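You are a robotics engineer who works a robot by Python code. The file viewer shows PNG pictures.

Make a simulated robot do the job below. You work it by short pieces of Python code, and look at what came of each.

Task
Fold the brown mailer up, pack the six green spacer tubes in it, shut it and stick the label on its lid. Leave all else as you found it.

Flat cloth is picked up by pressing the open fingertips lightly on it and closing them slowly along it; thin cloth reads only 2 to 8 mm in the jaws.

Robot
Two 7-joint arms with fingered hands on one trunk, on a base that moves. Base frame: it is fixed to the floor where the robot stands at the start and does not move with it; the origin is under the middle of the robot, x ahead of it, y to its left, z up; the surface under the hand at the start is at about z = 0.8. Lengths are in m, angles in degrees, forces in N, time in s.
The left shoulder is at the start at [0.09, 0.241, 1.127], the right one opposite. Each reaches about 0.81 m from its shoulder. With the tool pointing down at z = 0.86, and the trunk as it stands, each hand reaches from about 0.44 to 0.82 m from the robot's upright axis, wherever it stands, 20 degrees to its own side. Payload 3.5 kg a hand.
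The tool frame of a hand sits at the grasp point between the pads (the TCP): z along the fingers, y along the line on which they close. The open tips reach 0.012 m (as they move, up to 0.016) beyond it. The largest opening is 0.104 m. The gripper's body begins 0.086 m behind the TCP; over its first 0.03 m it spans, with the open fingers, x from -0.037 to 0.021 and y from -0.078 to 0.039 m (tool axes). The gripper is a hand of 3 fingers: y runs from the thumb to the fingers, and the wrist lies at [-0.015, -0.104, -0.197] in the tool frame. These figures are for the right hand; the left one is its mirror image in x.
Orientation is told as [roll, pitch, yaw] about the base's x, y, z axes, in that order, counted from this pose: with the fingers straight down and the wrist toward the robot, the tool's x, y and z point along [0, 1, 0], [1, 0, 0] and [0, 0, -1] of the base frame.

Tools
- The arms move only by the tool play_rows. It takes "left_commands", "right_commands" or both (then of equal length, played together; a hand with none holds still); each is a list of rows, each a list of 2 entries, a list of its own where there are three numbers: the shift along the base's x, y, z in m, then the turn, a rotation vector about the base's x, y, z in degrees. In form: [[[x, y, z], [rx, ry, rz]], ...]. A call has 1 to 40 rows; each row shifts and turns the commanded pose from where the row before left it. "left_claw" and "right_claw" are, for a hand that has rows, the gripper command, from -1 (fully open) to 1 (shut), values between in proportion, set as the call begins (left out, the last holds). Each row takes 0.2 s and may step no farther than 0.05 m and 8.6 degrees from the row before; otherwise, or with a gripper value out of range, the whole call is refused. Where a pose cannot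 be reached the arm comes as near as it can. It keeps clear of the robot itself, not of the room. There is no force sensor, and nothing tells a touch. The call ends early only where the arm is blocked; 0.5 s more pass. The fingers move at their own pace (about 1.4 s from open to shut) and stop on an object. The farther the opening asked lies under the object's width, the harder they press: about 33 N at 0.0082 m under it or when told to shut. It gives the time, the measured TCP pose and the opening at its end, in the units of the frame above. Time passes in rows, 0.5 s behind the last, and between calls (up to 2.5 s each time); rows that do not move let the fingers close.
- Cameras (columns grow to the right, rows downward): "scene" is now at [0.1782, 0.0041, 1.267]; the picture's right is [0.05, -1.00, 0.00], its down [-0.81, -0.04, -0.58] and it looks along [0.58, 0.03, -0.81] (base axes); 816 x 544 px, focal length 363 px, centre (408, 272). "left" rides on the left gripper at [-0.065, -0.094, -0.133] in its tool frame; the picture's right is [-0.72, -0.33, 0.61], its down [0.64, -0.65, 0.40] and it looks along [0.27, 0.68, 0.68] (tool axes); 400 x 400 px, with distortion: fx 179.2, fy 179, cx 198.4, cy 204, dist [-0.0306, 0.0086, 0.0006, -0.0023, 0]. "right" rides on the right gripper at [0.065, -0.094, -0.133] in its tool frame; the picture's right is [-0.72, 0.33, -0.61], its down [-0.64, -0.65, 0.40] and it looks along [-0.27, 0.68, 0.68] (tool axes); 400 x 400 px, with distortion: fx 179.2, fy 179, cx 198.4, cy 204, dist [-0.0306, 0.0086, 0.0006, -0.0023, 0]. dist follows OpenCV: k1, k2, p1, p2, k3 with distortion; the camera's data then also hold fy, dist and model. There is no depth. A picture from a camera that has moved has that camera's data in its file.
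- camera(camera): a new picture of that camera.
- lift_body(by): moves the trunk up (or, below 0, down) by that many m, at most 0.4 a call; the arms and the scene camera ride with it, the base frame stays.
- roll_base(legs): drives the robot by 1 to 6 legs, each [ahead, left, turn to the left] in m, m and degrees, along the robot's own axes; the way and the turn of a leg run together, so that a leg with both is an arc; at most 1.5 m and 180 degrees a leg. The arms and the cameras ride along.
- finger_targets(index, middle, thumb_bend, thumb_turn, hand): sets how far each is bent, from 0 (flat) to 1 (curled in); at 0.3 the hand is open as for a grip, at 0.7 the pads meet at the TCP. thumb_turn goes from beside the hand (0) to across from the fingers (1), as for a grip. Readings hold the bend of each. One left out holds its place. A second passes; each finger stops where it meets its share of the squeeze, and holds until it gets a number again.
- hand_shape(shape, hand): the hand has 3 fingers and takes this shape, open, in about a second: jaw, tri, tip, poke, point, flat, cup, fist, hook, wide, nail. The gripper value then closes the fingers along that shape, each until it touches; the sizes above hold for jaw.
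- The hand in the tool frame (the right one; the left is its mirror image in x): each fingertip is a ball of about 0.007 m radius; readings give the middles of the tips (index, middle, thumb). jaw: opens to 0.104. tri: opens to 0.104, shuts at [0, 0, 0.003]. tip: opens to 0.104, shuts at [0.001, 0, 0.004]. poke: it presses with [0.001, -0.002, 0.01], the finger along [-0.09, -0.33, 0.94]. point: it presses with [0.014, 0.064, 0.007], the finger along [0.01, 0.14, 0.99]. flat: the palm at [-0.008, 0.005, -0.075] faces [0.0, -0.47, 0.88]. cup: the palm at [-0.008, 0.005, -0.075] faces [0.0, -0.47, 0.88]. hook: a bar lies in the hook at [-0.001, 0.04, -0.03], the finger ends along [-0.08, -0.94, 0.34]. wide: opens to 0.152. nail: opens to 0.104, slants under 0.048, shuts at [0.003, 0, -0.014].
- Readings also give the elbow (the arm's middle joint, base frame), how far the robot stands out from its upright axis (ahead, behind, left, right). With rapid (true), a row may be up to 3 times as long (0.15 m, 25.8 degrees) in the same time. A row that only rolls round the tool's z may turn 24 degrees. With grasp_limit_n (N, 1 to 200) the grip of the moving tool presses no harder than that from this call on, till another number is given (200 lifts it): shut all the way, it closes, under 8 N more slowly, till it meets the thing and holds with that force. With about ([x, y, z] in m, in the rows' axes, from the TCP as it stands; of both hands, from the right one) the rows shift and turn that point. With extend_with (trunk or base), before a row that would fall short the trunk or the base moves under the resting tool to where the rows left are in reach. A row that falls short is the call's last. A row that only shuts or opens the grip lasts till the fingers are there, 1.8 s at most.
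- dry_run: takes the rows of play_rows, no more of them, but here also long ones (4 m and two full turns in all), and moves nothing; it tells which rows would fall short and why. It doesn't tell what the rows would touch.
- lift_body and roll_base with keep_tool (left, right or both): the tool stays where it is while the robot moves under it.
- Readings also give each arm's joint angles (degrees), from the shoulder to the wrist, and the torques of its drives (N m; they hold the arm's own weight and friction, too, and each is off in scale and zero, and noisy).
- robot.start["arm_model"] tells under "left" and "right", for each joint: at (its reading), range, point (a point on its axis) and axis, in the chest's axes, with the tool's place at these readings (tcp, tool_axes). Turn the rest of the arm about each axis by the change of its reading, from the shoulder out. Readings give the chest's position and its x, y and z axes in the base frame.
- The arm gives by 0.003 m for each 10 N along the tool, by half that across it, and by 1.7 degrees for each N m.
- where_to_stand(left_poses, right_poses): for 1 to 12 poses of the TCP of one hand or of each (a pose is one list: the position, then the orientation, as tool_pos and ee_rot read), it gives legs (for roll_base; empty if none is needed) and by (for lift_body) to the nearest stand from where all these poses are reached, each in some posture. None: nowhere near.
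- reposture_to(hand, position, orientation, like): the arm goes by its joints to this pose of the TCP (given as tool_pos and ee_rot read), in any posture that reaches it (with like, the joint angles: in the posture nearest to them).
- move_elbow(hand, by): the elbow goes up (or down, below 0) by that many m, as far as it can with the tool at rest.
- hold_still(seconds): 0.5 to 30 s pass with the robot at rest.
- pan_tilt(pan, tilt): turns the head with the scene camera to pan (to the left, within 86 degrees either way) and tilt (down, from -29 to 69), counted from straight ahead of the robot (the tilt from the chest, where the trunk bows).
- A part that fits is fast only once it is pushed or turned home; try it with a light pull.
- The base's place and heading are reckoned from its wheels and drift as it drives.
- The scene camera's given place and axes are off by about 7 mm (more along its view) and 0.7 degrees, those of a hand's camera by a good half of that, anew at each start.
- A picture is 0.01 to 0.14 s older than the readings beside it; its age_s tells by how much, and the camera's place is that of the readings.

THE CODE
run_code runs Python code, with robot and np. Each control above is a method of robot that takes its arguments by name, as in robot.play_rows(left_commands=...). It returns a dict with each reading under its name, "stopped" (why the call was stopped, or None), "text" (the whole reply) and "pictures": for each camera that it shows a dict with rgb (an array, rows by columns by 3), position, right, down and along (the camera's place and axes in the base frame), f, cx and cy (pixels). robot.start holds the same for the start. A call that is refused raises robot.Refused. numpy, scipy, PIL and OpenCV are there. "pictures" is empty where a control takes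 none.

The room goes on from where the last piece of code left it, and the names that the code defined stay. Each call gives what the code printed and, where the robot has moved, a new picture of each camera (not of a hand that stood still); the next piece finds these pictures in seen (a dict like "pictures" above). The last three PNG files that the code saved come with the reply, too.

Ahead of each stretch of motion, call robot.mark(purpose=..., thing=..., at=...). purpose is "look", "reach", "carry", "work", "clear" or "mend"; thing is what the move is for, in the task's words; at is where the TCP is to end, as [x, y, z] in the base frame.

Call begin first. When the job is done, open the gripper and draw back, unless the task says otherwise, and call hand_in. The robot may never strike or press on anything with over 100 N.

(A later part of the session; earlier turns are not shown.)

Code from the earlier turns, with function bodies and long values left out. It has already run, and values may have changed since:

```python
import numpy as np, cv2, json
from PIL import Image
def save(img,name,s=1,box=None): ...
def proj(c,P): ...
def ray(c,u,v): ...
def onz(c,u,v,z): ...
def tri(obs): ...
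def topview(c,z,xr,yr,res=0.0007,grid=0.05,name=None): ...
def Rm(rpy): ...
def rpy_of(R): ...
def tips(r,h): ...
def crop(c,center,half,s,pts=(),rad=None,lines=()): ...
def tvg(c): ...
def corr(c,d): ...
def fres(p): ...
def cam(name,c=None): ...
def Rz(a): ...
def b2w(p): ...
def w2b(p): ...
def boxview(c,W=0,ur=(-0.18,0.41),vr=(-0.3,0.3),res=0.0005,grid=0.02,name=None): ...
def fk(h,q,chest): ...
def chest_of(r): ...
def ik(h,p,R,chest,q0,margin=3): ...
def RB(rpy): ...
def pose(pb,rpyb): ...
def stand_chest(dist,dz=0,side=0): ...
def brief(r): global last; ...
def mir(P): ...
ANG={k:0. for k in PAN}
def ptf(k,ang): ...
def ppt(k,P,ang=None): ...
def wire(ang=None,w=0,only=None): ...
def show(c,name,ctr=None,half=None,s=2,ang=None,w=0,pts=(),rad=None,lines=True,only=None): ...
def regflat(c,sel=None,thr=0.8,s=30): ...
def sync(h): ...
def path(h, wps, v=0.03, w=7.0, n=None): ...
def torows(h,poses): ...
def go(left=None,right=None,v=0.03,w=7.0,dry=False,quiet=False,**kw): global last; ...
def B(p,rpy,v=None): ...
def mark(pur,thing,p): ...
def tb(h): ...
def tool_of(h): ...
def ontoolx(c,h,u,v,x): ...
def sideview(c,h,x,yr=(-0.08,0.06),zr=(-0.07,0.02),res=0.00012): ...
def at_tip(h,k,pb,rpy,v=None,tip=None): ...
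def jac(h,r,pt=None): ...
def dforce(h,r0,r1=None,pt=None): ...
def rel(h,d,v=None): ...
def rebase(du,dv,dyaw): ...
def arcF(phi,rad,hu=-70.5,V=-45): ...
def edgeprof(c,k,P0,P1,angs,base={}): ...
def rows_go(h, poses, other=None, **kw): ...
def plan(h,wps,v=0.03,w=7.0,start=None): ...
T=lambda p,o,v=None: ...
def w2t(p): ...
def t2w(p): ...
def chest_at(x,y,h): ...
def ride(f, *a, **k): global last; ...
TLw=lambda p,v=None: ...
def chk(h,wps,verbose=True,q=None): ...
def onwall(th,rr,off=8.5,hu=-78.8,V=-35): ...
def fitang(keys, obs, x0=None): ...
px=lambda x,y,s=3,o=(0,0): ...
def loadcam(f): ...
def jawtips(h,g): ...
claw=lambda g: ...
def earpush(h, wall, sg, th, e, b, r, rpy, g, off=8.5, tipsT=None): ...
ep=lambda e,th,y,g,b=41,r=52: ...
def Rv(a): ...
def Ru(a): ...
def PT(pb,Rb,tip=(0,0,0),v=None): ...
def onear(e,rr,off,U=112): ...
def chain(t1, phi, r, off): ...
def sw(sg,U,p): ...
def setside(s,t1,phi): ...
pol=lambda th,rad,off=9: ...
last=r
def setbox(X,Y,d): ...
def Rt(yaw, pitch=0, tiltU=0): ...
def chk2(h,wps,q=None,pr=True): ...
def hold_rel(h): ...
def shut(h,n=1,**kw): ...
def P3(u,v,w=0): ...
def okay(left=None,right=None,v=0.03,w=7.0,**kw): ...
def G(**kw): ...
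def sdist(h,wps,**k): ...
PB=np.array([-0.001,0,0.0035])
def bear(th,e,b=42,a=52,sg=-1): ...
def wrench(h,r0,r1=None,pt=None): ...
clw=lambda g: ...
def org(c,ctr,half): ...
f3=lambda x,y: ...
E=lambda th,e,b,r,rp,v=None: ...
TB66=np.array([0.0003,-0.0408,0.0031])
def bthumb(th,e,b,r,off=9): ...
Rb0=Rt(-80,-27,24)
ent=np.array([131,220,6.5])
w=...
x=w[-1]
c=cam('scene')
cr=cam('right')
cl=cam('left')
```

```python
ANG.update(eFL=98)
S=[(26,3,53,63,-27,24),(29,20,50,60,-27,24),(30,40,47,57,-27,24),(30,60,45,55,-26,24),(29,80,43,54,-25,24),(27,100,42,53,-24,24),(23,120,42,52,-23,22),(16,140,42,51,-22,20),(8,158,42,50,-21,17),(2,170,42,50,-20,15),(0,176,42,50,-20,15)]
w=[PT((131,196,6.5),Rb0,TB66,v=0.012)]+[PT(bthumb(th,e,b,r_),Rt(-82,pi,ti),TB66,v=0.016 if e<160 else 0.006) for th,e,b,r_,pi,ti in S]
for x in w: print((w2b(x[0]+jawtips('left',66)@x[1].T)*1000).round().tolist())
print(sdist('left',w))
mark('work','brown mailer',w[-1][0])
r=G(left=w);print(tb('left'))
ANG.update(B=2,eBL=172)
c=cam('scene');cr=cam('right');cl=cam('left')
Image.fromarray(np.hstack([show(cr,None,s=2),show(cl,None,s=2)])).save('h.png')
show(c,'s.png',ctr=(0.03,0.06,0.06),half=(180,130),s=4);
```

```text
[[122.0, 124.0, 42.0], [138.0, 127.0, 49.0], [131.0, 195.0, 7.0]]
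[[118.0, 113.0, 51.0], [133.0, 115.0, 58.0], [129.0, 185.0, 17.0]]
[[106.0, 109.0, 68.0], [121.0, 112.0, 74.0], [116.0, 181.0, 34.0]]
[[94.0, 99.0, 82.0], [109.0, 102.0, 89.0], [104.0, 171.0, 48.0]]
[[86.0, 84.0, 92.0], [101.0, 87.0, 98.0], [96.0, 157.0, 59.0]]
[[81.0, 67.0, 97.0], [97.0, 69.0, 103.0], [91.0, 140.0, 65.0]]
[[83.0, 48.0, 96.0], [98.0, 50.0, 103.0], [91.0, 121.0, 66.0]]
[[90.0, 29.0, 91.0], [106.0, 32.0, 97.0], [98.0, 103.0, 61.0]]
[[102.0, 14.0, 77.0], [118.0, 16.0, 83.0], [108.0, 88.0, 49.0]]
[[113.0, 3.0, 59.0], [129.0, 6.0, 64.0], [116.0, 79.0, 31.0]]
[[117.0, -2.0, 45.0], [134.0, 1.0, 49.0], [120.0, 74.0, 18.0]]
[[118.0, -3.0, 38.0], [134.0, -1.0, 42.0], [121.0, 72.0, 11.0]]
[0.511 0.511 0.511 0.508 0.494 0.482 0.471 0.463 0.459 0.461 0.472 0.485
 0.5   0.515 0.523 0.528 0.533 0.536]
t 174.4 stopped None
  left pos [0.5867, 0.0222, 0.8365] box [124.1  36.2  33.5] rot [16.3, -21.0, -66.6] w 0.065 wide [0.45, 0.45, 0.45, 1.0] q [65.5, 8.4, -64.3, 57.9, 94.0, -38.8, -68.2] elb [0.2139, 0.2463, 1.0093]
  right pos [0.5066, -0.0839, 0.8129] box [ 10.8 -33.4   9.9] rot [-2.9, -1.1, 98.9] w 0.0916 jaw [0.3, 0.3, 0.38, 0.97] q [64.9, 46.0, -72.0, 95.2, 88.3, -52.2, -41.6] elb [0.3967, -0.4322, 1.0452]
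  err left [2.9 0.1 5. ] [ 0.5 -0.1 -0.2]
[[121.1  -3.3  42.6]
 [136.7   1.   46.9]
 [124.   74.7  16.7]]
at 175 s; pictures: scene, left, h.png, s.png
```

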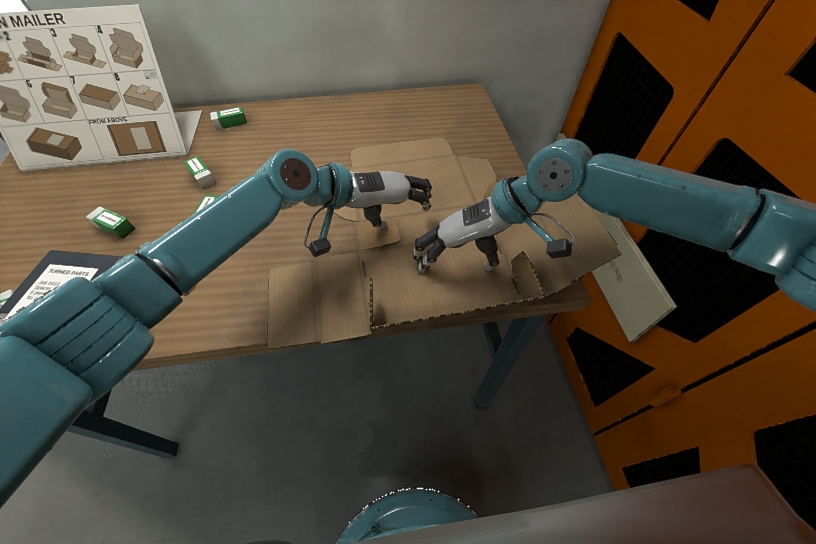

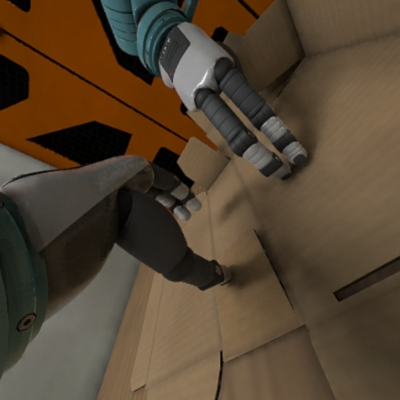

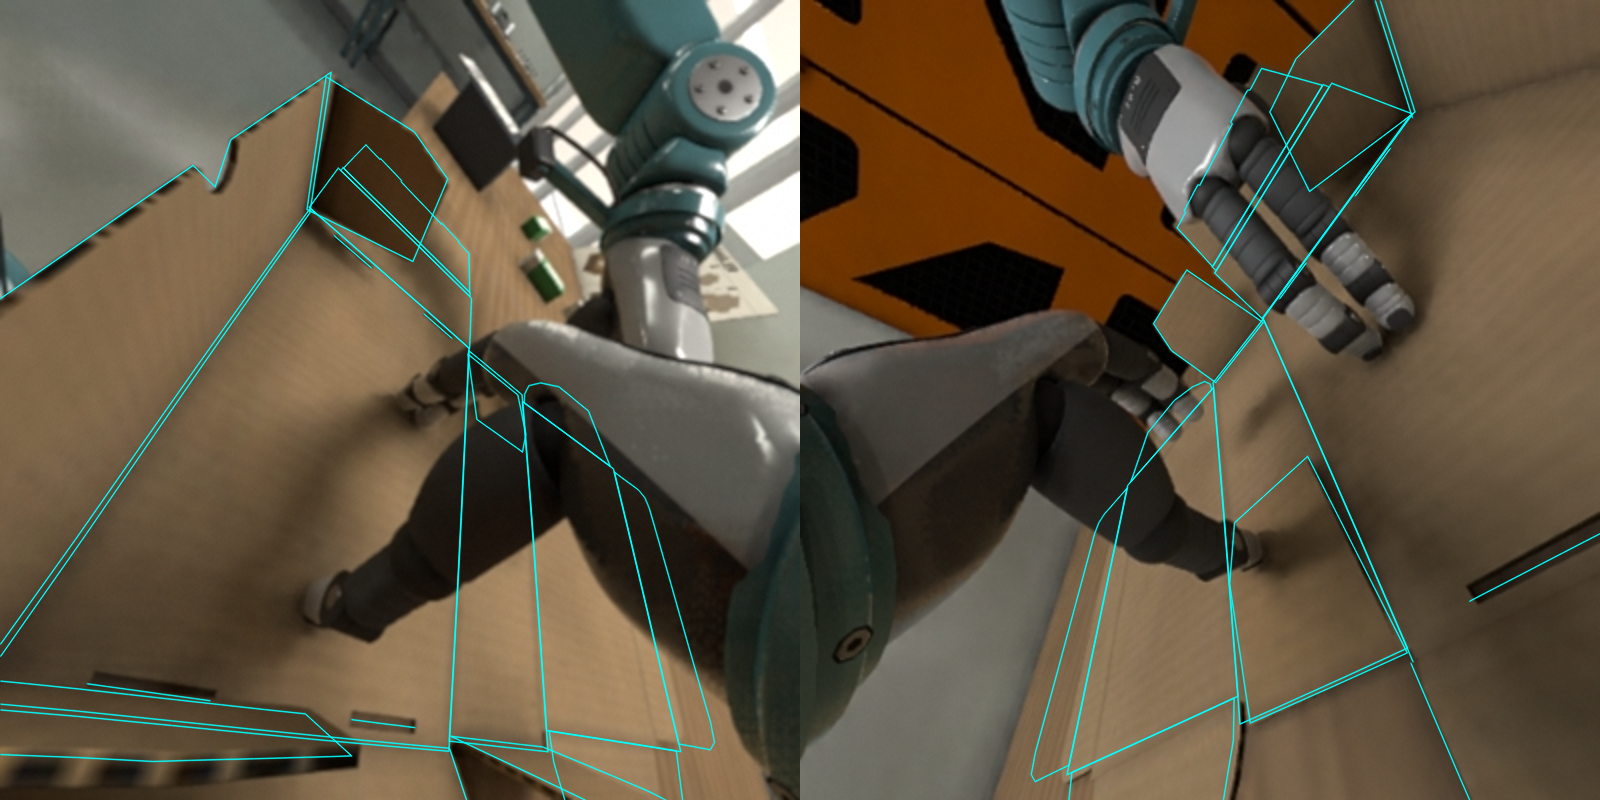

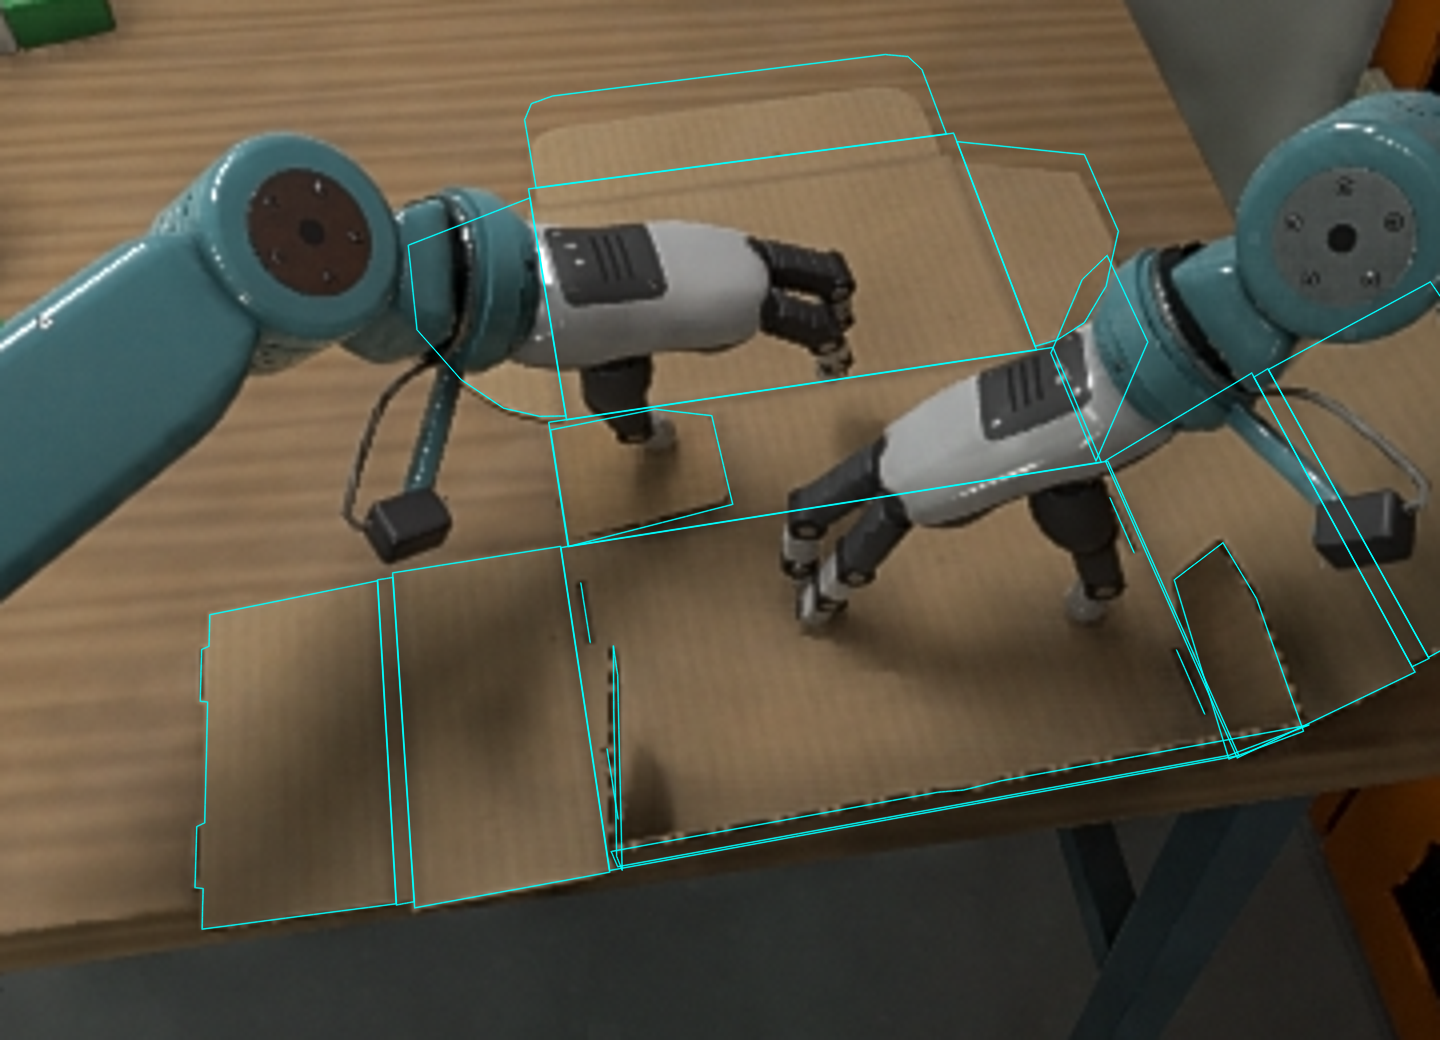

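```python
S=[(4,160,40,51,-19,14),(8,138,35,52,-16,12),(11,115,28,54,-11,10),(12,92,23,56,-6,8)]
w=[PT(bthumb(th,e,b,r_),Rt(-85-k,pi,ti),TB66,v=0.018) for k,(th,e,b,r_,pi,ti) in enumerate(S)]
w.append(PT(bear(12,93,22,55,1),Rt(-90,0,8),PB*[-1,1,1],v=0.018))
print(sdist('left',w))
mark('reach','brown mailer',w[-1][0])
r=G(left=w);print(tb('left'))
ANG.update(B=12,eBL=93,lid=2)
c=cam('scene');cr=cam('right');cl=cam('left')
Image.fromarray(np.hstack([show(cr,None,s=2),show(cl,None,s=2)])).save('h.png')
show(c,'s.png',ctr=(0.08,0.06,0.06),half=(180,130),s=4);
```

```text
[0.536 0.533 0.525 0.517 0.511 0.509 0.507 0.505]
t 177.0 stopped None
  left pos [0.5241, 0.0858, 0.8629] box [ 89.  118.3  59.9] rot [8.1, -0.4, -68.8] w 0.065 wide [0.45, 0.45, 0.45, 0.99] q [77.2, 18.0, -74.1, 71.2, 87.7, -58.2, -47.2] elb [0.2211, 0.2956, 1.0642]
  right pos [0.5069, -0.0834, 0.8128] box [ 11.3 -33.    9.8] rot [-2.8, -1.1, 98.9] w 0.0916 jaw [0.3, 0.3, 0.38, 0.97] q [64.9, 45.9, -72.0, 95.1, 88.4, -52.3, -41.7] elb [0.3962, -0.4293, 1.0463]
  err left [ 1.6 -1.2 -0.2] [-0.3 -0.2 -0.2]
[[ 83.7  78.2  55.3]
 [100.   80.1  58.3]
 [ 89.3 158.8  57. ]]
at 177 s; pictures: scene, left, h.png, s.png
```

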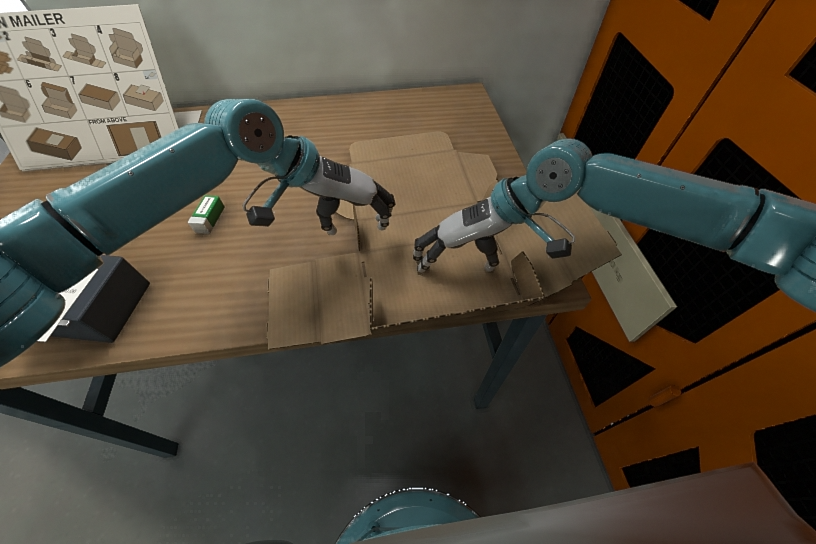

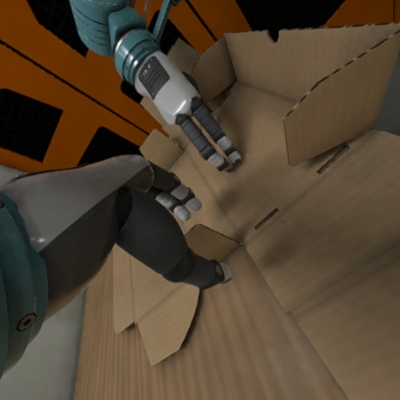

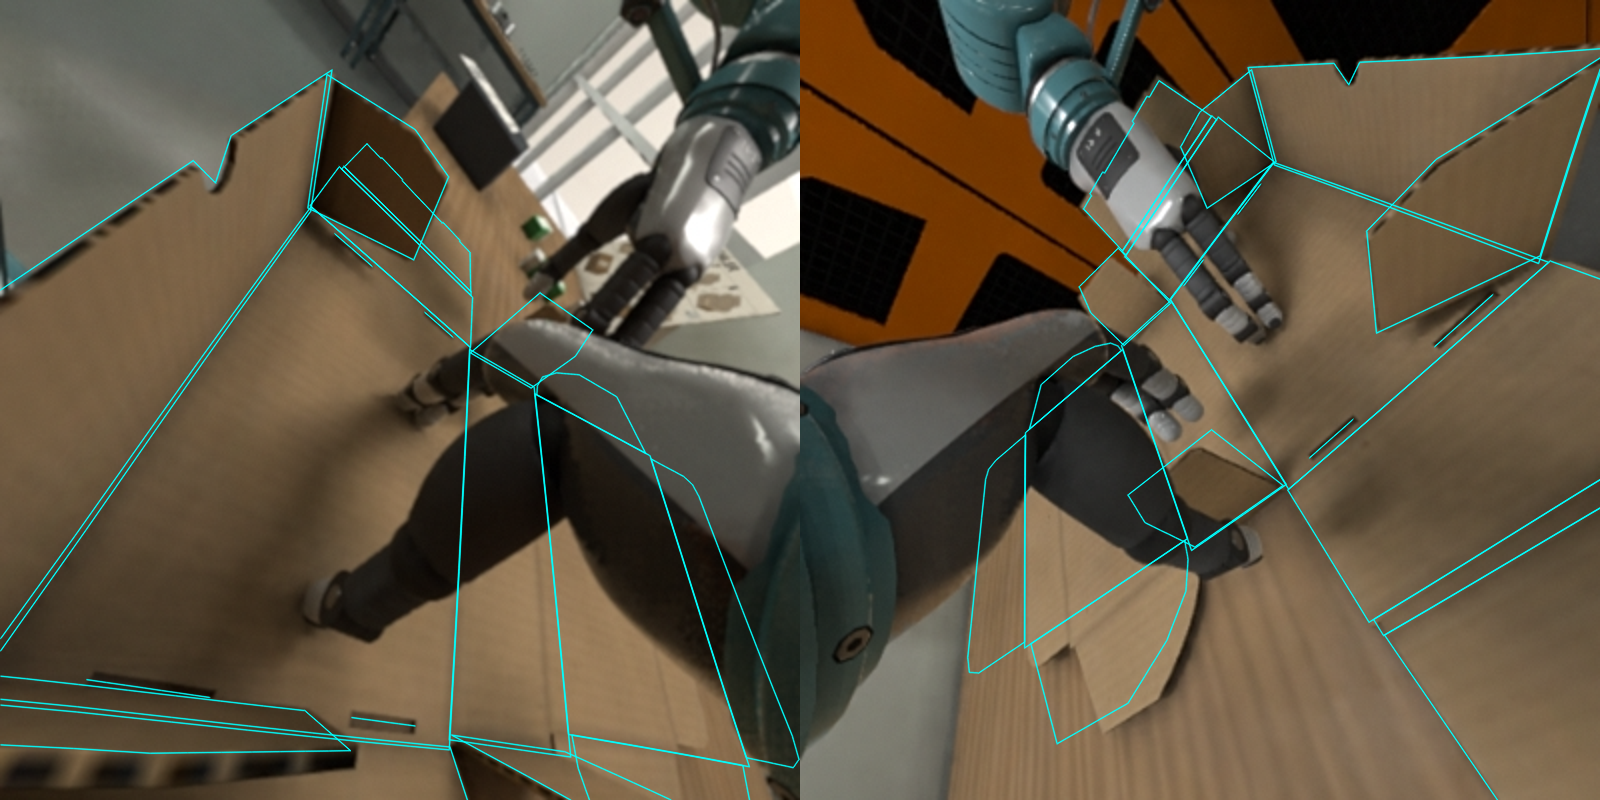

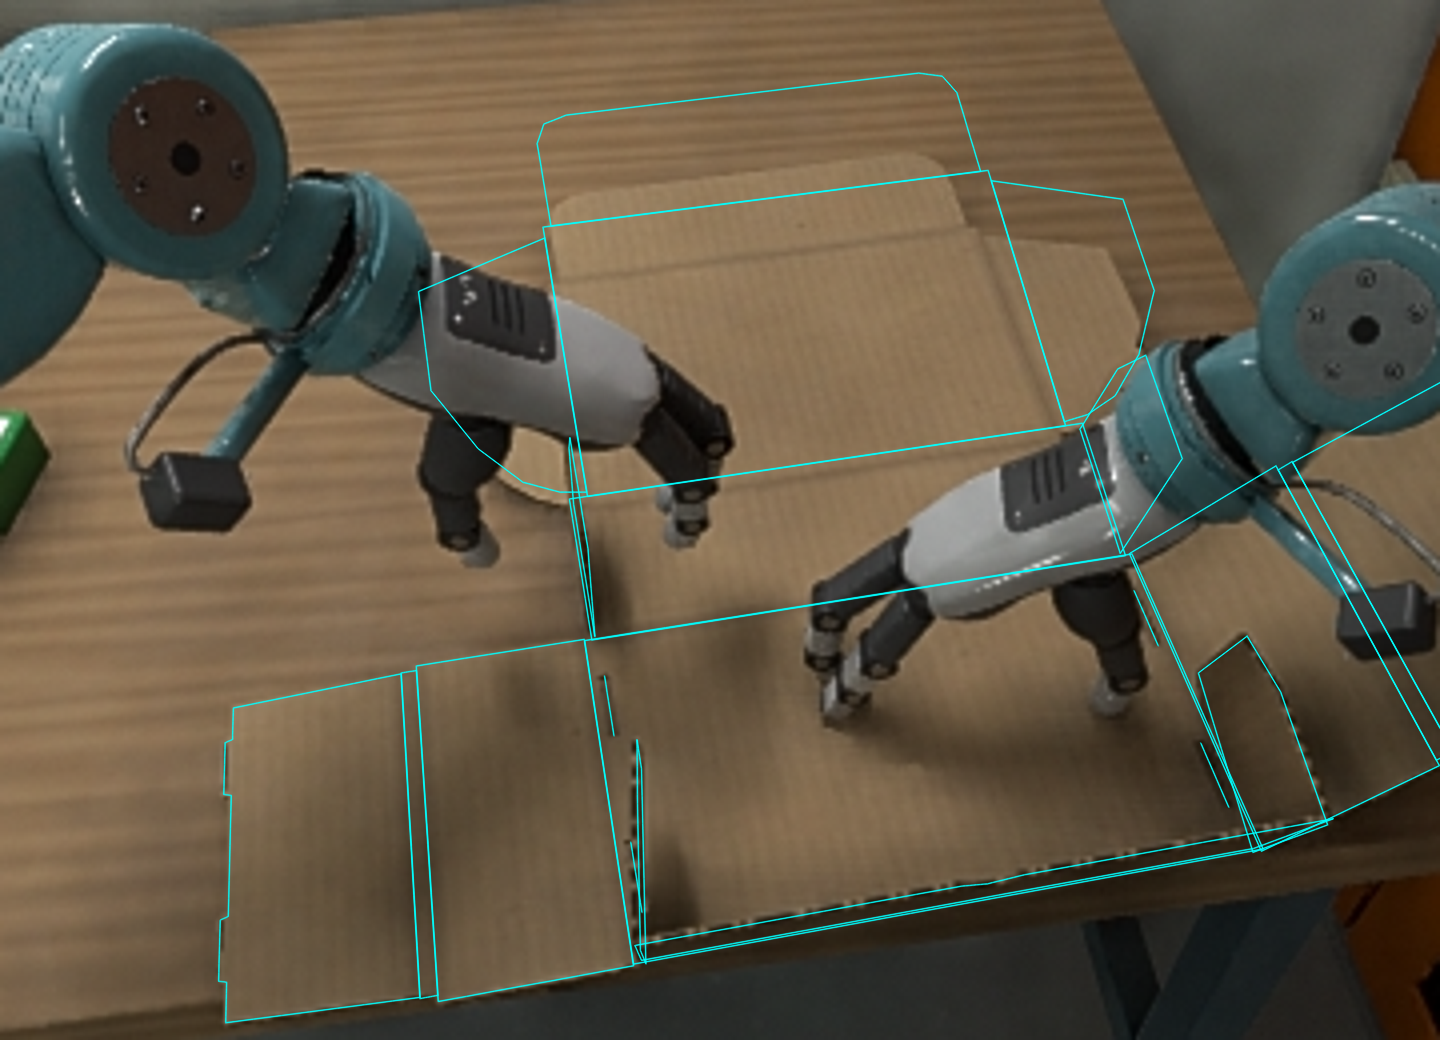

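```python
PBL=PB*[-1,1,1]
r=G(left=[PT(bear(3,93,22,55,1),Rt(-90,0,10),PBL,v=0.005)],right=[rel('right',(0,0,-5),0.003)],left_claw=1,grasp_limit_n=18,right_claw=-1) if False else None
r=G(left=[PT(bear(3,93,22,55,1),Rt(-90,0,10),PBL,v=0.01)],right=[rel('right',(0,0,-5),0.005)],quiet=True)
r=shut('left',grasp_limit_n=18);print(tb('left'))
tau=lambda th: float(np.interp(th,[3,35,45,76,92],[10,12,16,46,46]))
mark('work','brown mailer',b2w(bear(88,92,22,55,1)/1000))
w=[PT(bear(th,92,22,55.5,1),Rt(-90,0,tau(th)),PBL,v=0.009) for th in range(10,67,7)]
r=G(left=w);print(tb('left'))
ANG.update(B=63,eBL=92,lid=2)
c=cam('scene');cr=cam('right');cl=cam('left')
Image.fromarray(np.hstack([show(cr,None,s=2),show(cl,None,s=2)])).save('h.png')
show(c,'s.png',ctr=(0.03,0.06,0.08),half=(180,140),s=4);
```

```text
t 183.3 stopped None
  left pos [0.5298, 0.0892, 0.8593] box [ 95.5 119.3  56.3] rot [9.9, 0.1, -68.8] w 0.0002 wide [0.71, 0.71, 0.69, 1.0] q [77.2, 17.3, -74.3, 69.6, 86.7, -57.3, -48.5] elb [0.2213, 0.2941, 1.0626]
  right pos [0.5069, -0.0832, 0.8125] box [ 11.4 -32.8   9.5] rot [-2.9, -1.2, 99.1] w 0.0915 jaw [0.3, 0.3, 0.38, 0.97] q [64.8, 45.8, -71.9, 95.0, 88.5, -52.2, -42.1] elb [0.3962, -0.4293, 1.0463]
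[[ 94.5 115.5  52.3]
 [107.  115.   55. ]
 [ 96.4 128.2  53.1]]
t 185.5 stopped None
  left pos [0.4759, 0.0694, 0.8487] box [ 38.1 120.6  45.7] rot [36.9, 0.0, -69.0] w 0.0002 wide [0.71, 0.71, 0.69, 1.0] q [67.0, 30.7, -80.7, 107.6, 35.8, -46.1, -16.9] elb [0.157, 0.3389, 1.0261]
  right pos [0.5069, -0.0833, 0.8124] box [ 11.3 -32.9   9.4] rot [-2.8, -0.9, 99.3] w 0.0913 jaw [0.3, 0.3, 0.38, 0.97] q [64.9, 45.8, -72.0, 95.0, 88.3, -52.4, -42.1] elb [0.3962, -0.4293, 1.0463]
  err left [3.9 0.2 2.3] [ 0.2 -0.5 -0.4]
[[ 35.3 117.5  38.7]
 [ 49.4 117.3  50.8]
 [ 40.7 130.1  43.8]]
at 186 s; pictures: scene, left, h.png, s.png
```

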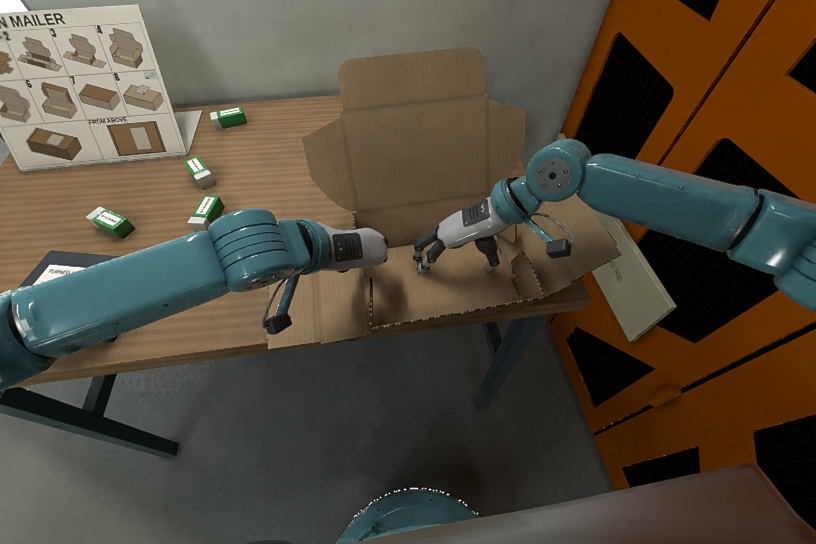

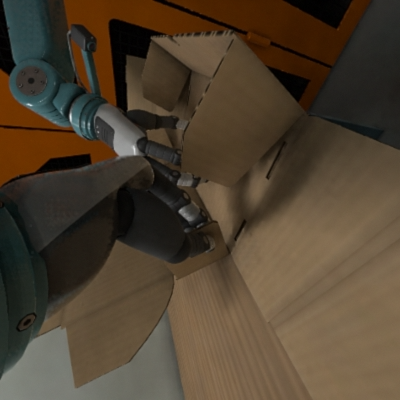

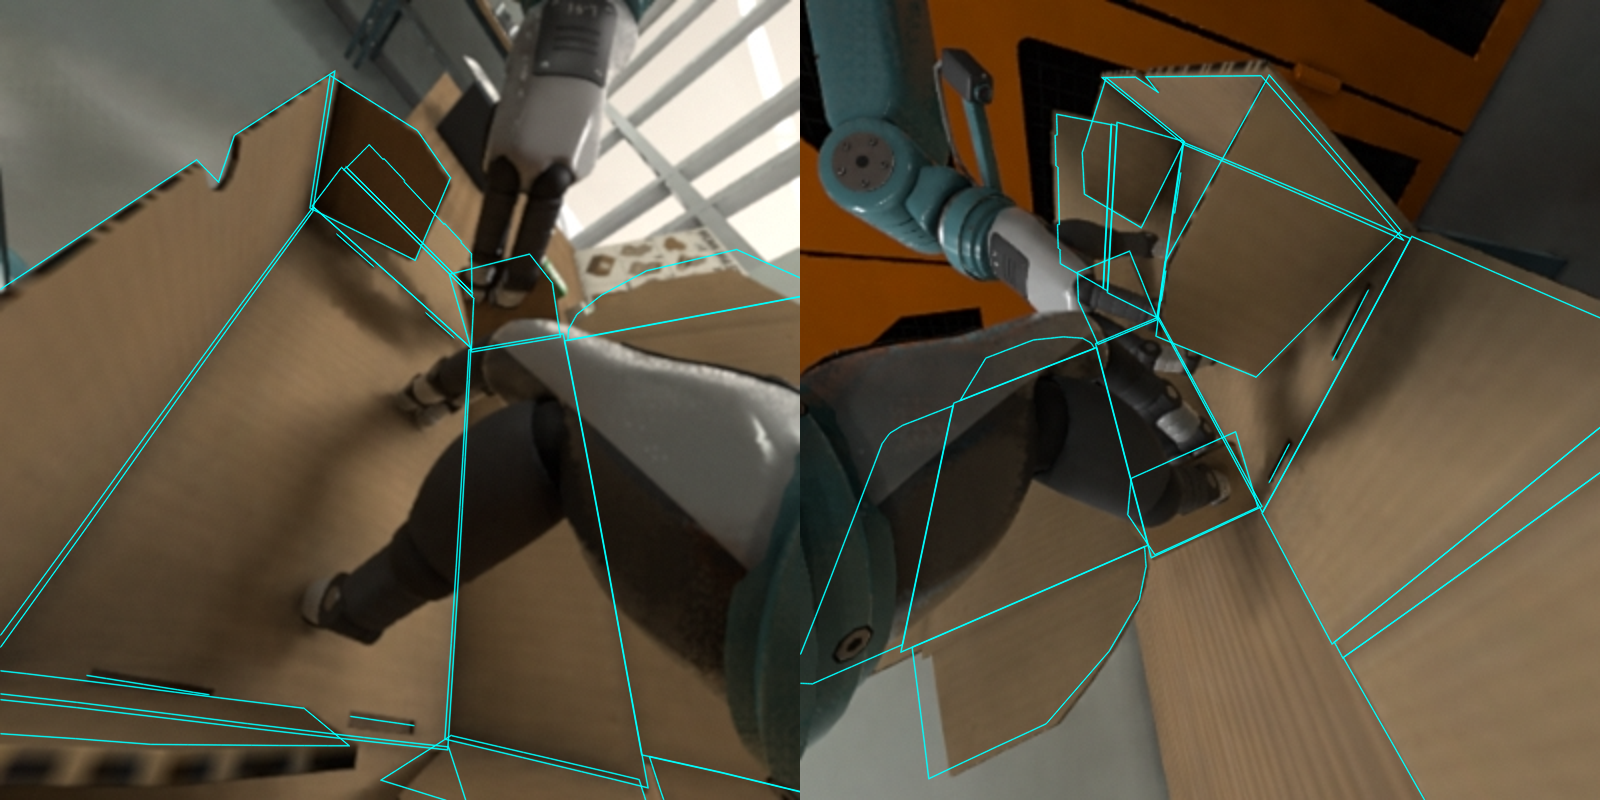

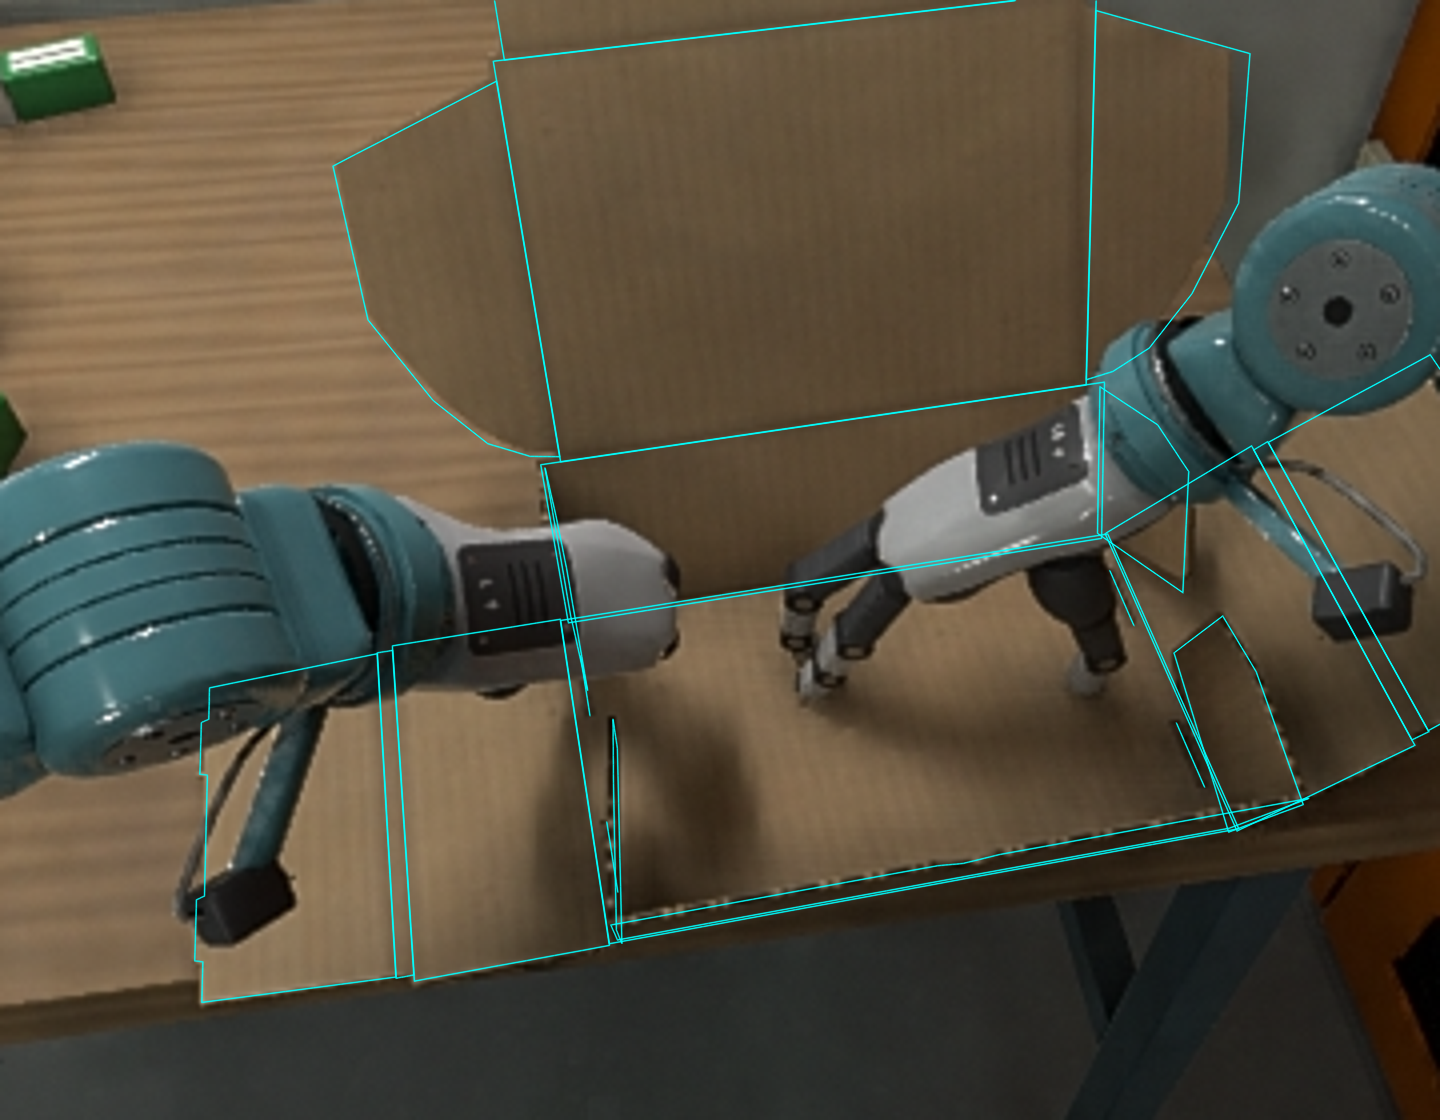

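```python
o=org(c,(0.03,0.06,0.08),(180,140));f4=lambda x,y: px(x,y,4,o)
print(fitang(['dR','B'],[(c,'dR',(277,-178,0),f4(1228,48)),(c,'dR',(220,-178,0),f4(1225,197)),(c,'dL',(277,178,0),f4(333,166))],[0,63]))
def toolpts(h,P,r=None):
    r=r or last;return np.array(r[h+'_tool_pos'])+np.array(P)@Rm(r[h+'_ee_rot']).T
P=[(x,y,-0.075+0.534*(y-0.005)) for x in(-0.024,-0.012,0.008,0.028) for y in(-0.015,0.005,0.025)]
W=toolpts('left',P);print((w2b(W)*1000).round())
ctr=w2b(W[4])
Image.fromarray(np.hstack([show(cr,None,ctr=ctr,half=(70,70),s=5,pts=W,lines=False),show(cl,None,ctr=ctr,half=(70,70),s=5,pts=W,lines=False)])).save('h.png')
Rw,tw=ptf('eBL',{**ANG,'B':63.5});print(((tb('left')/1000-tw)@Rw*1000).round(1))
save(c['rgb'],'s.png',s=4,box=(280,30,560,260))
```

```text
({'dR': np.float64(-10.0), 'B': np.float64(62.0)}, array([ 0.7,  0.5, -0.8,  0. ,  0.1, -0.5]))
[[-32. 136. 100.]
 [-26. 116.  91.]
 [-20.  96.  83.]
 [-23. 136. 107.]
 [-17. 116.  98.]
 [-10.  96.  90.]
 [ -7. 136. 119.]
 [ -1. 116. 110.]
 [  6.  96. 102.]
 [  9. 136. 131.]
 [ 15. 116. 122.]
 [ 22.  96. 114.]]
[[ 95.4 179.3   1.3]
 [112.5 172.1   1.8]
 [102.3 176.3 -11.2]]
at 186 s; pictures: h.png, s.png
```

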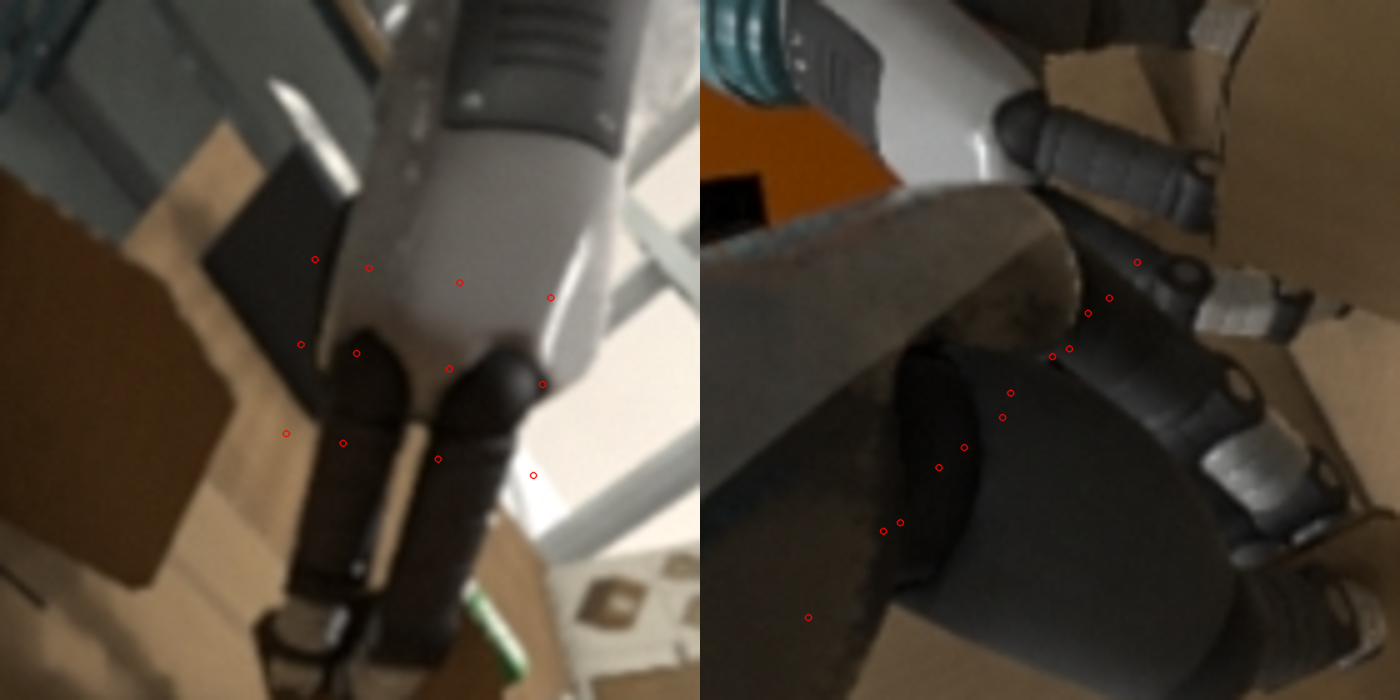

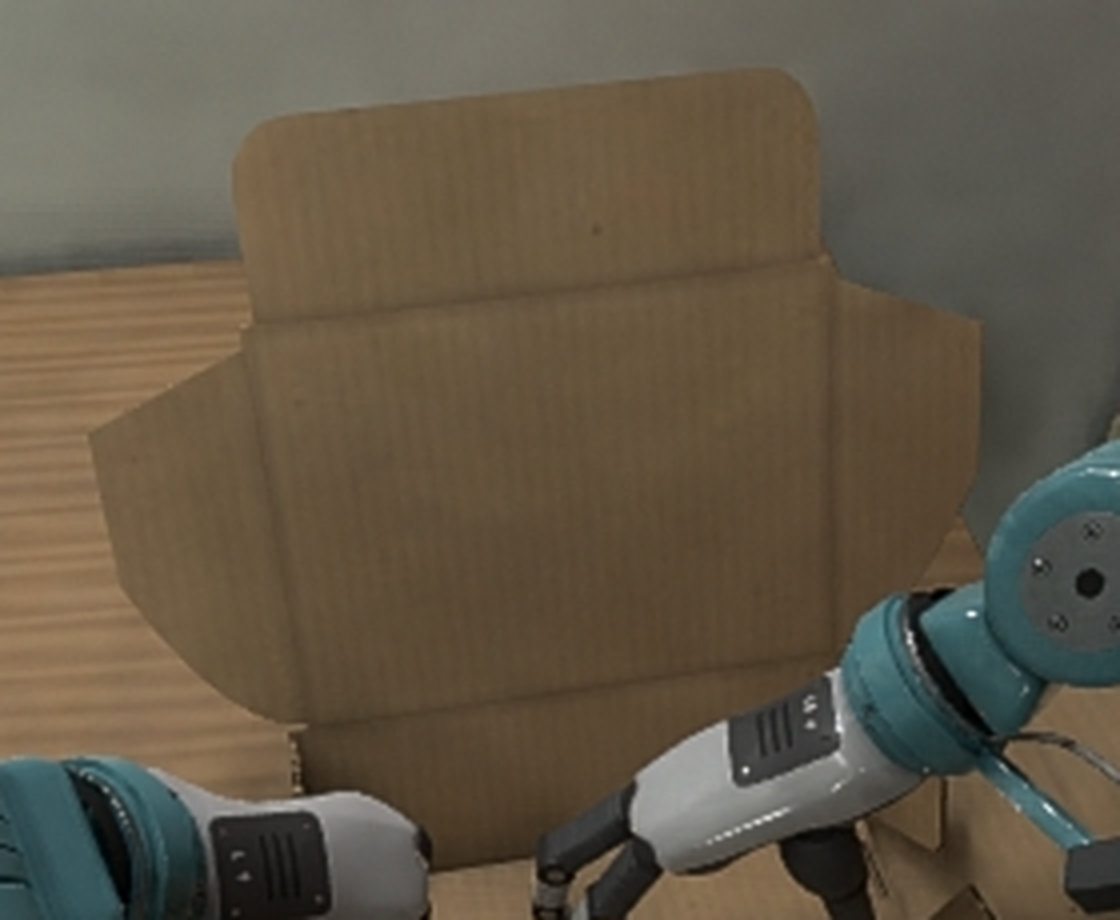

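```python
ANG['dR']=-10
w=[PT(bear(th,92,22.5,55.5,1),Rt(-90,0,t_),PBL,v=0.006) for th,t_ in[(71,42),(76,46),(80,47),(84,47),(89,47)]]
r=G(left=w,w=4,grasp_limit_n=28);print(tb('left'))
ANG.update(B=87,F=85)
c=cam('scene');cr=cam('right');cl=cam('left')
Image.fromarray(np.hstack([show(cr,None,s=2),show(cl,None,s=2)])).save('h.png')
show(c,'s.png',ctr=(0.0,0.0,0.1),half=(190,150),s=4);
```

```text
t 189.5 stopped None
  left pos [0.4646, 0.0624, 0.834] box [ 25.1 118.2  31. ] rot [47.7, -0.4, -68.8] w 0.0002 wide [0.71, 0.71, 0.69, 1.0] q [57.1, 31.2, -79.6, 111.8, 13.3, -45.3, -12.3] elb [0.1297, 0.333, 0.9869]
  right pos [0.5068, -0.0837, 0.8127] box [ 11.1 -33.3   9.7] rot [-3.0, -1.3, 99.3] w 0.0917 jaw [0.3, 0.3, 0.38, 0.97] q [64.7, 45.9, -71.9, 95.0, 88.5, -52.1, -42.4] elb [0.3962, -0.4293, 1.0463]
  err left [ 4.6 -2.2  7.4] [-0.1 -0.8 -0.2]
[[ 23.8 114.5  23.7]
 [ 35.2 115.   38.2]
 [ 27.8 127.1  28.9]]
at 190 s; pictures: scene, left, h.png, s.png
```

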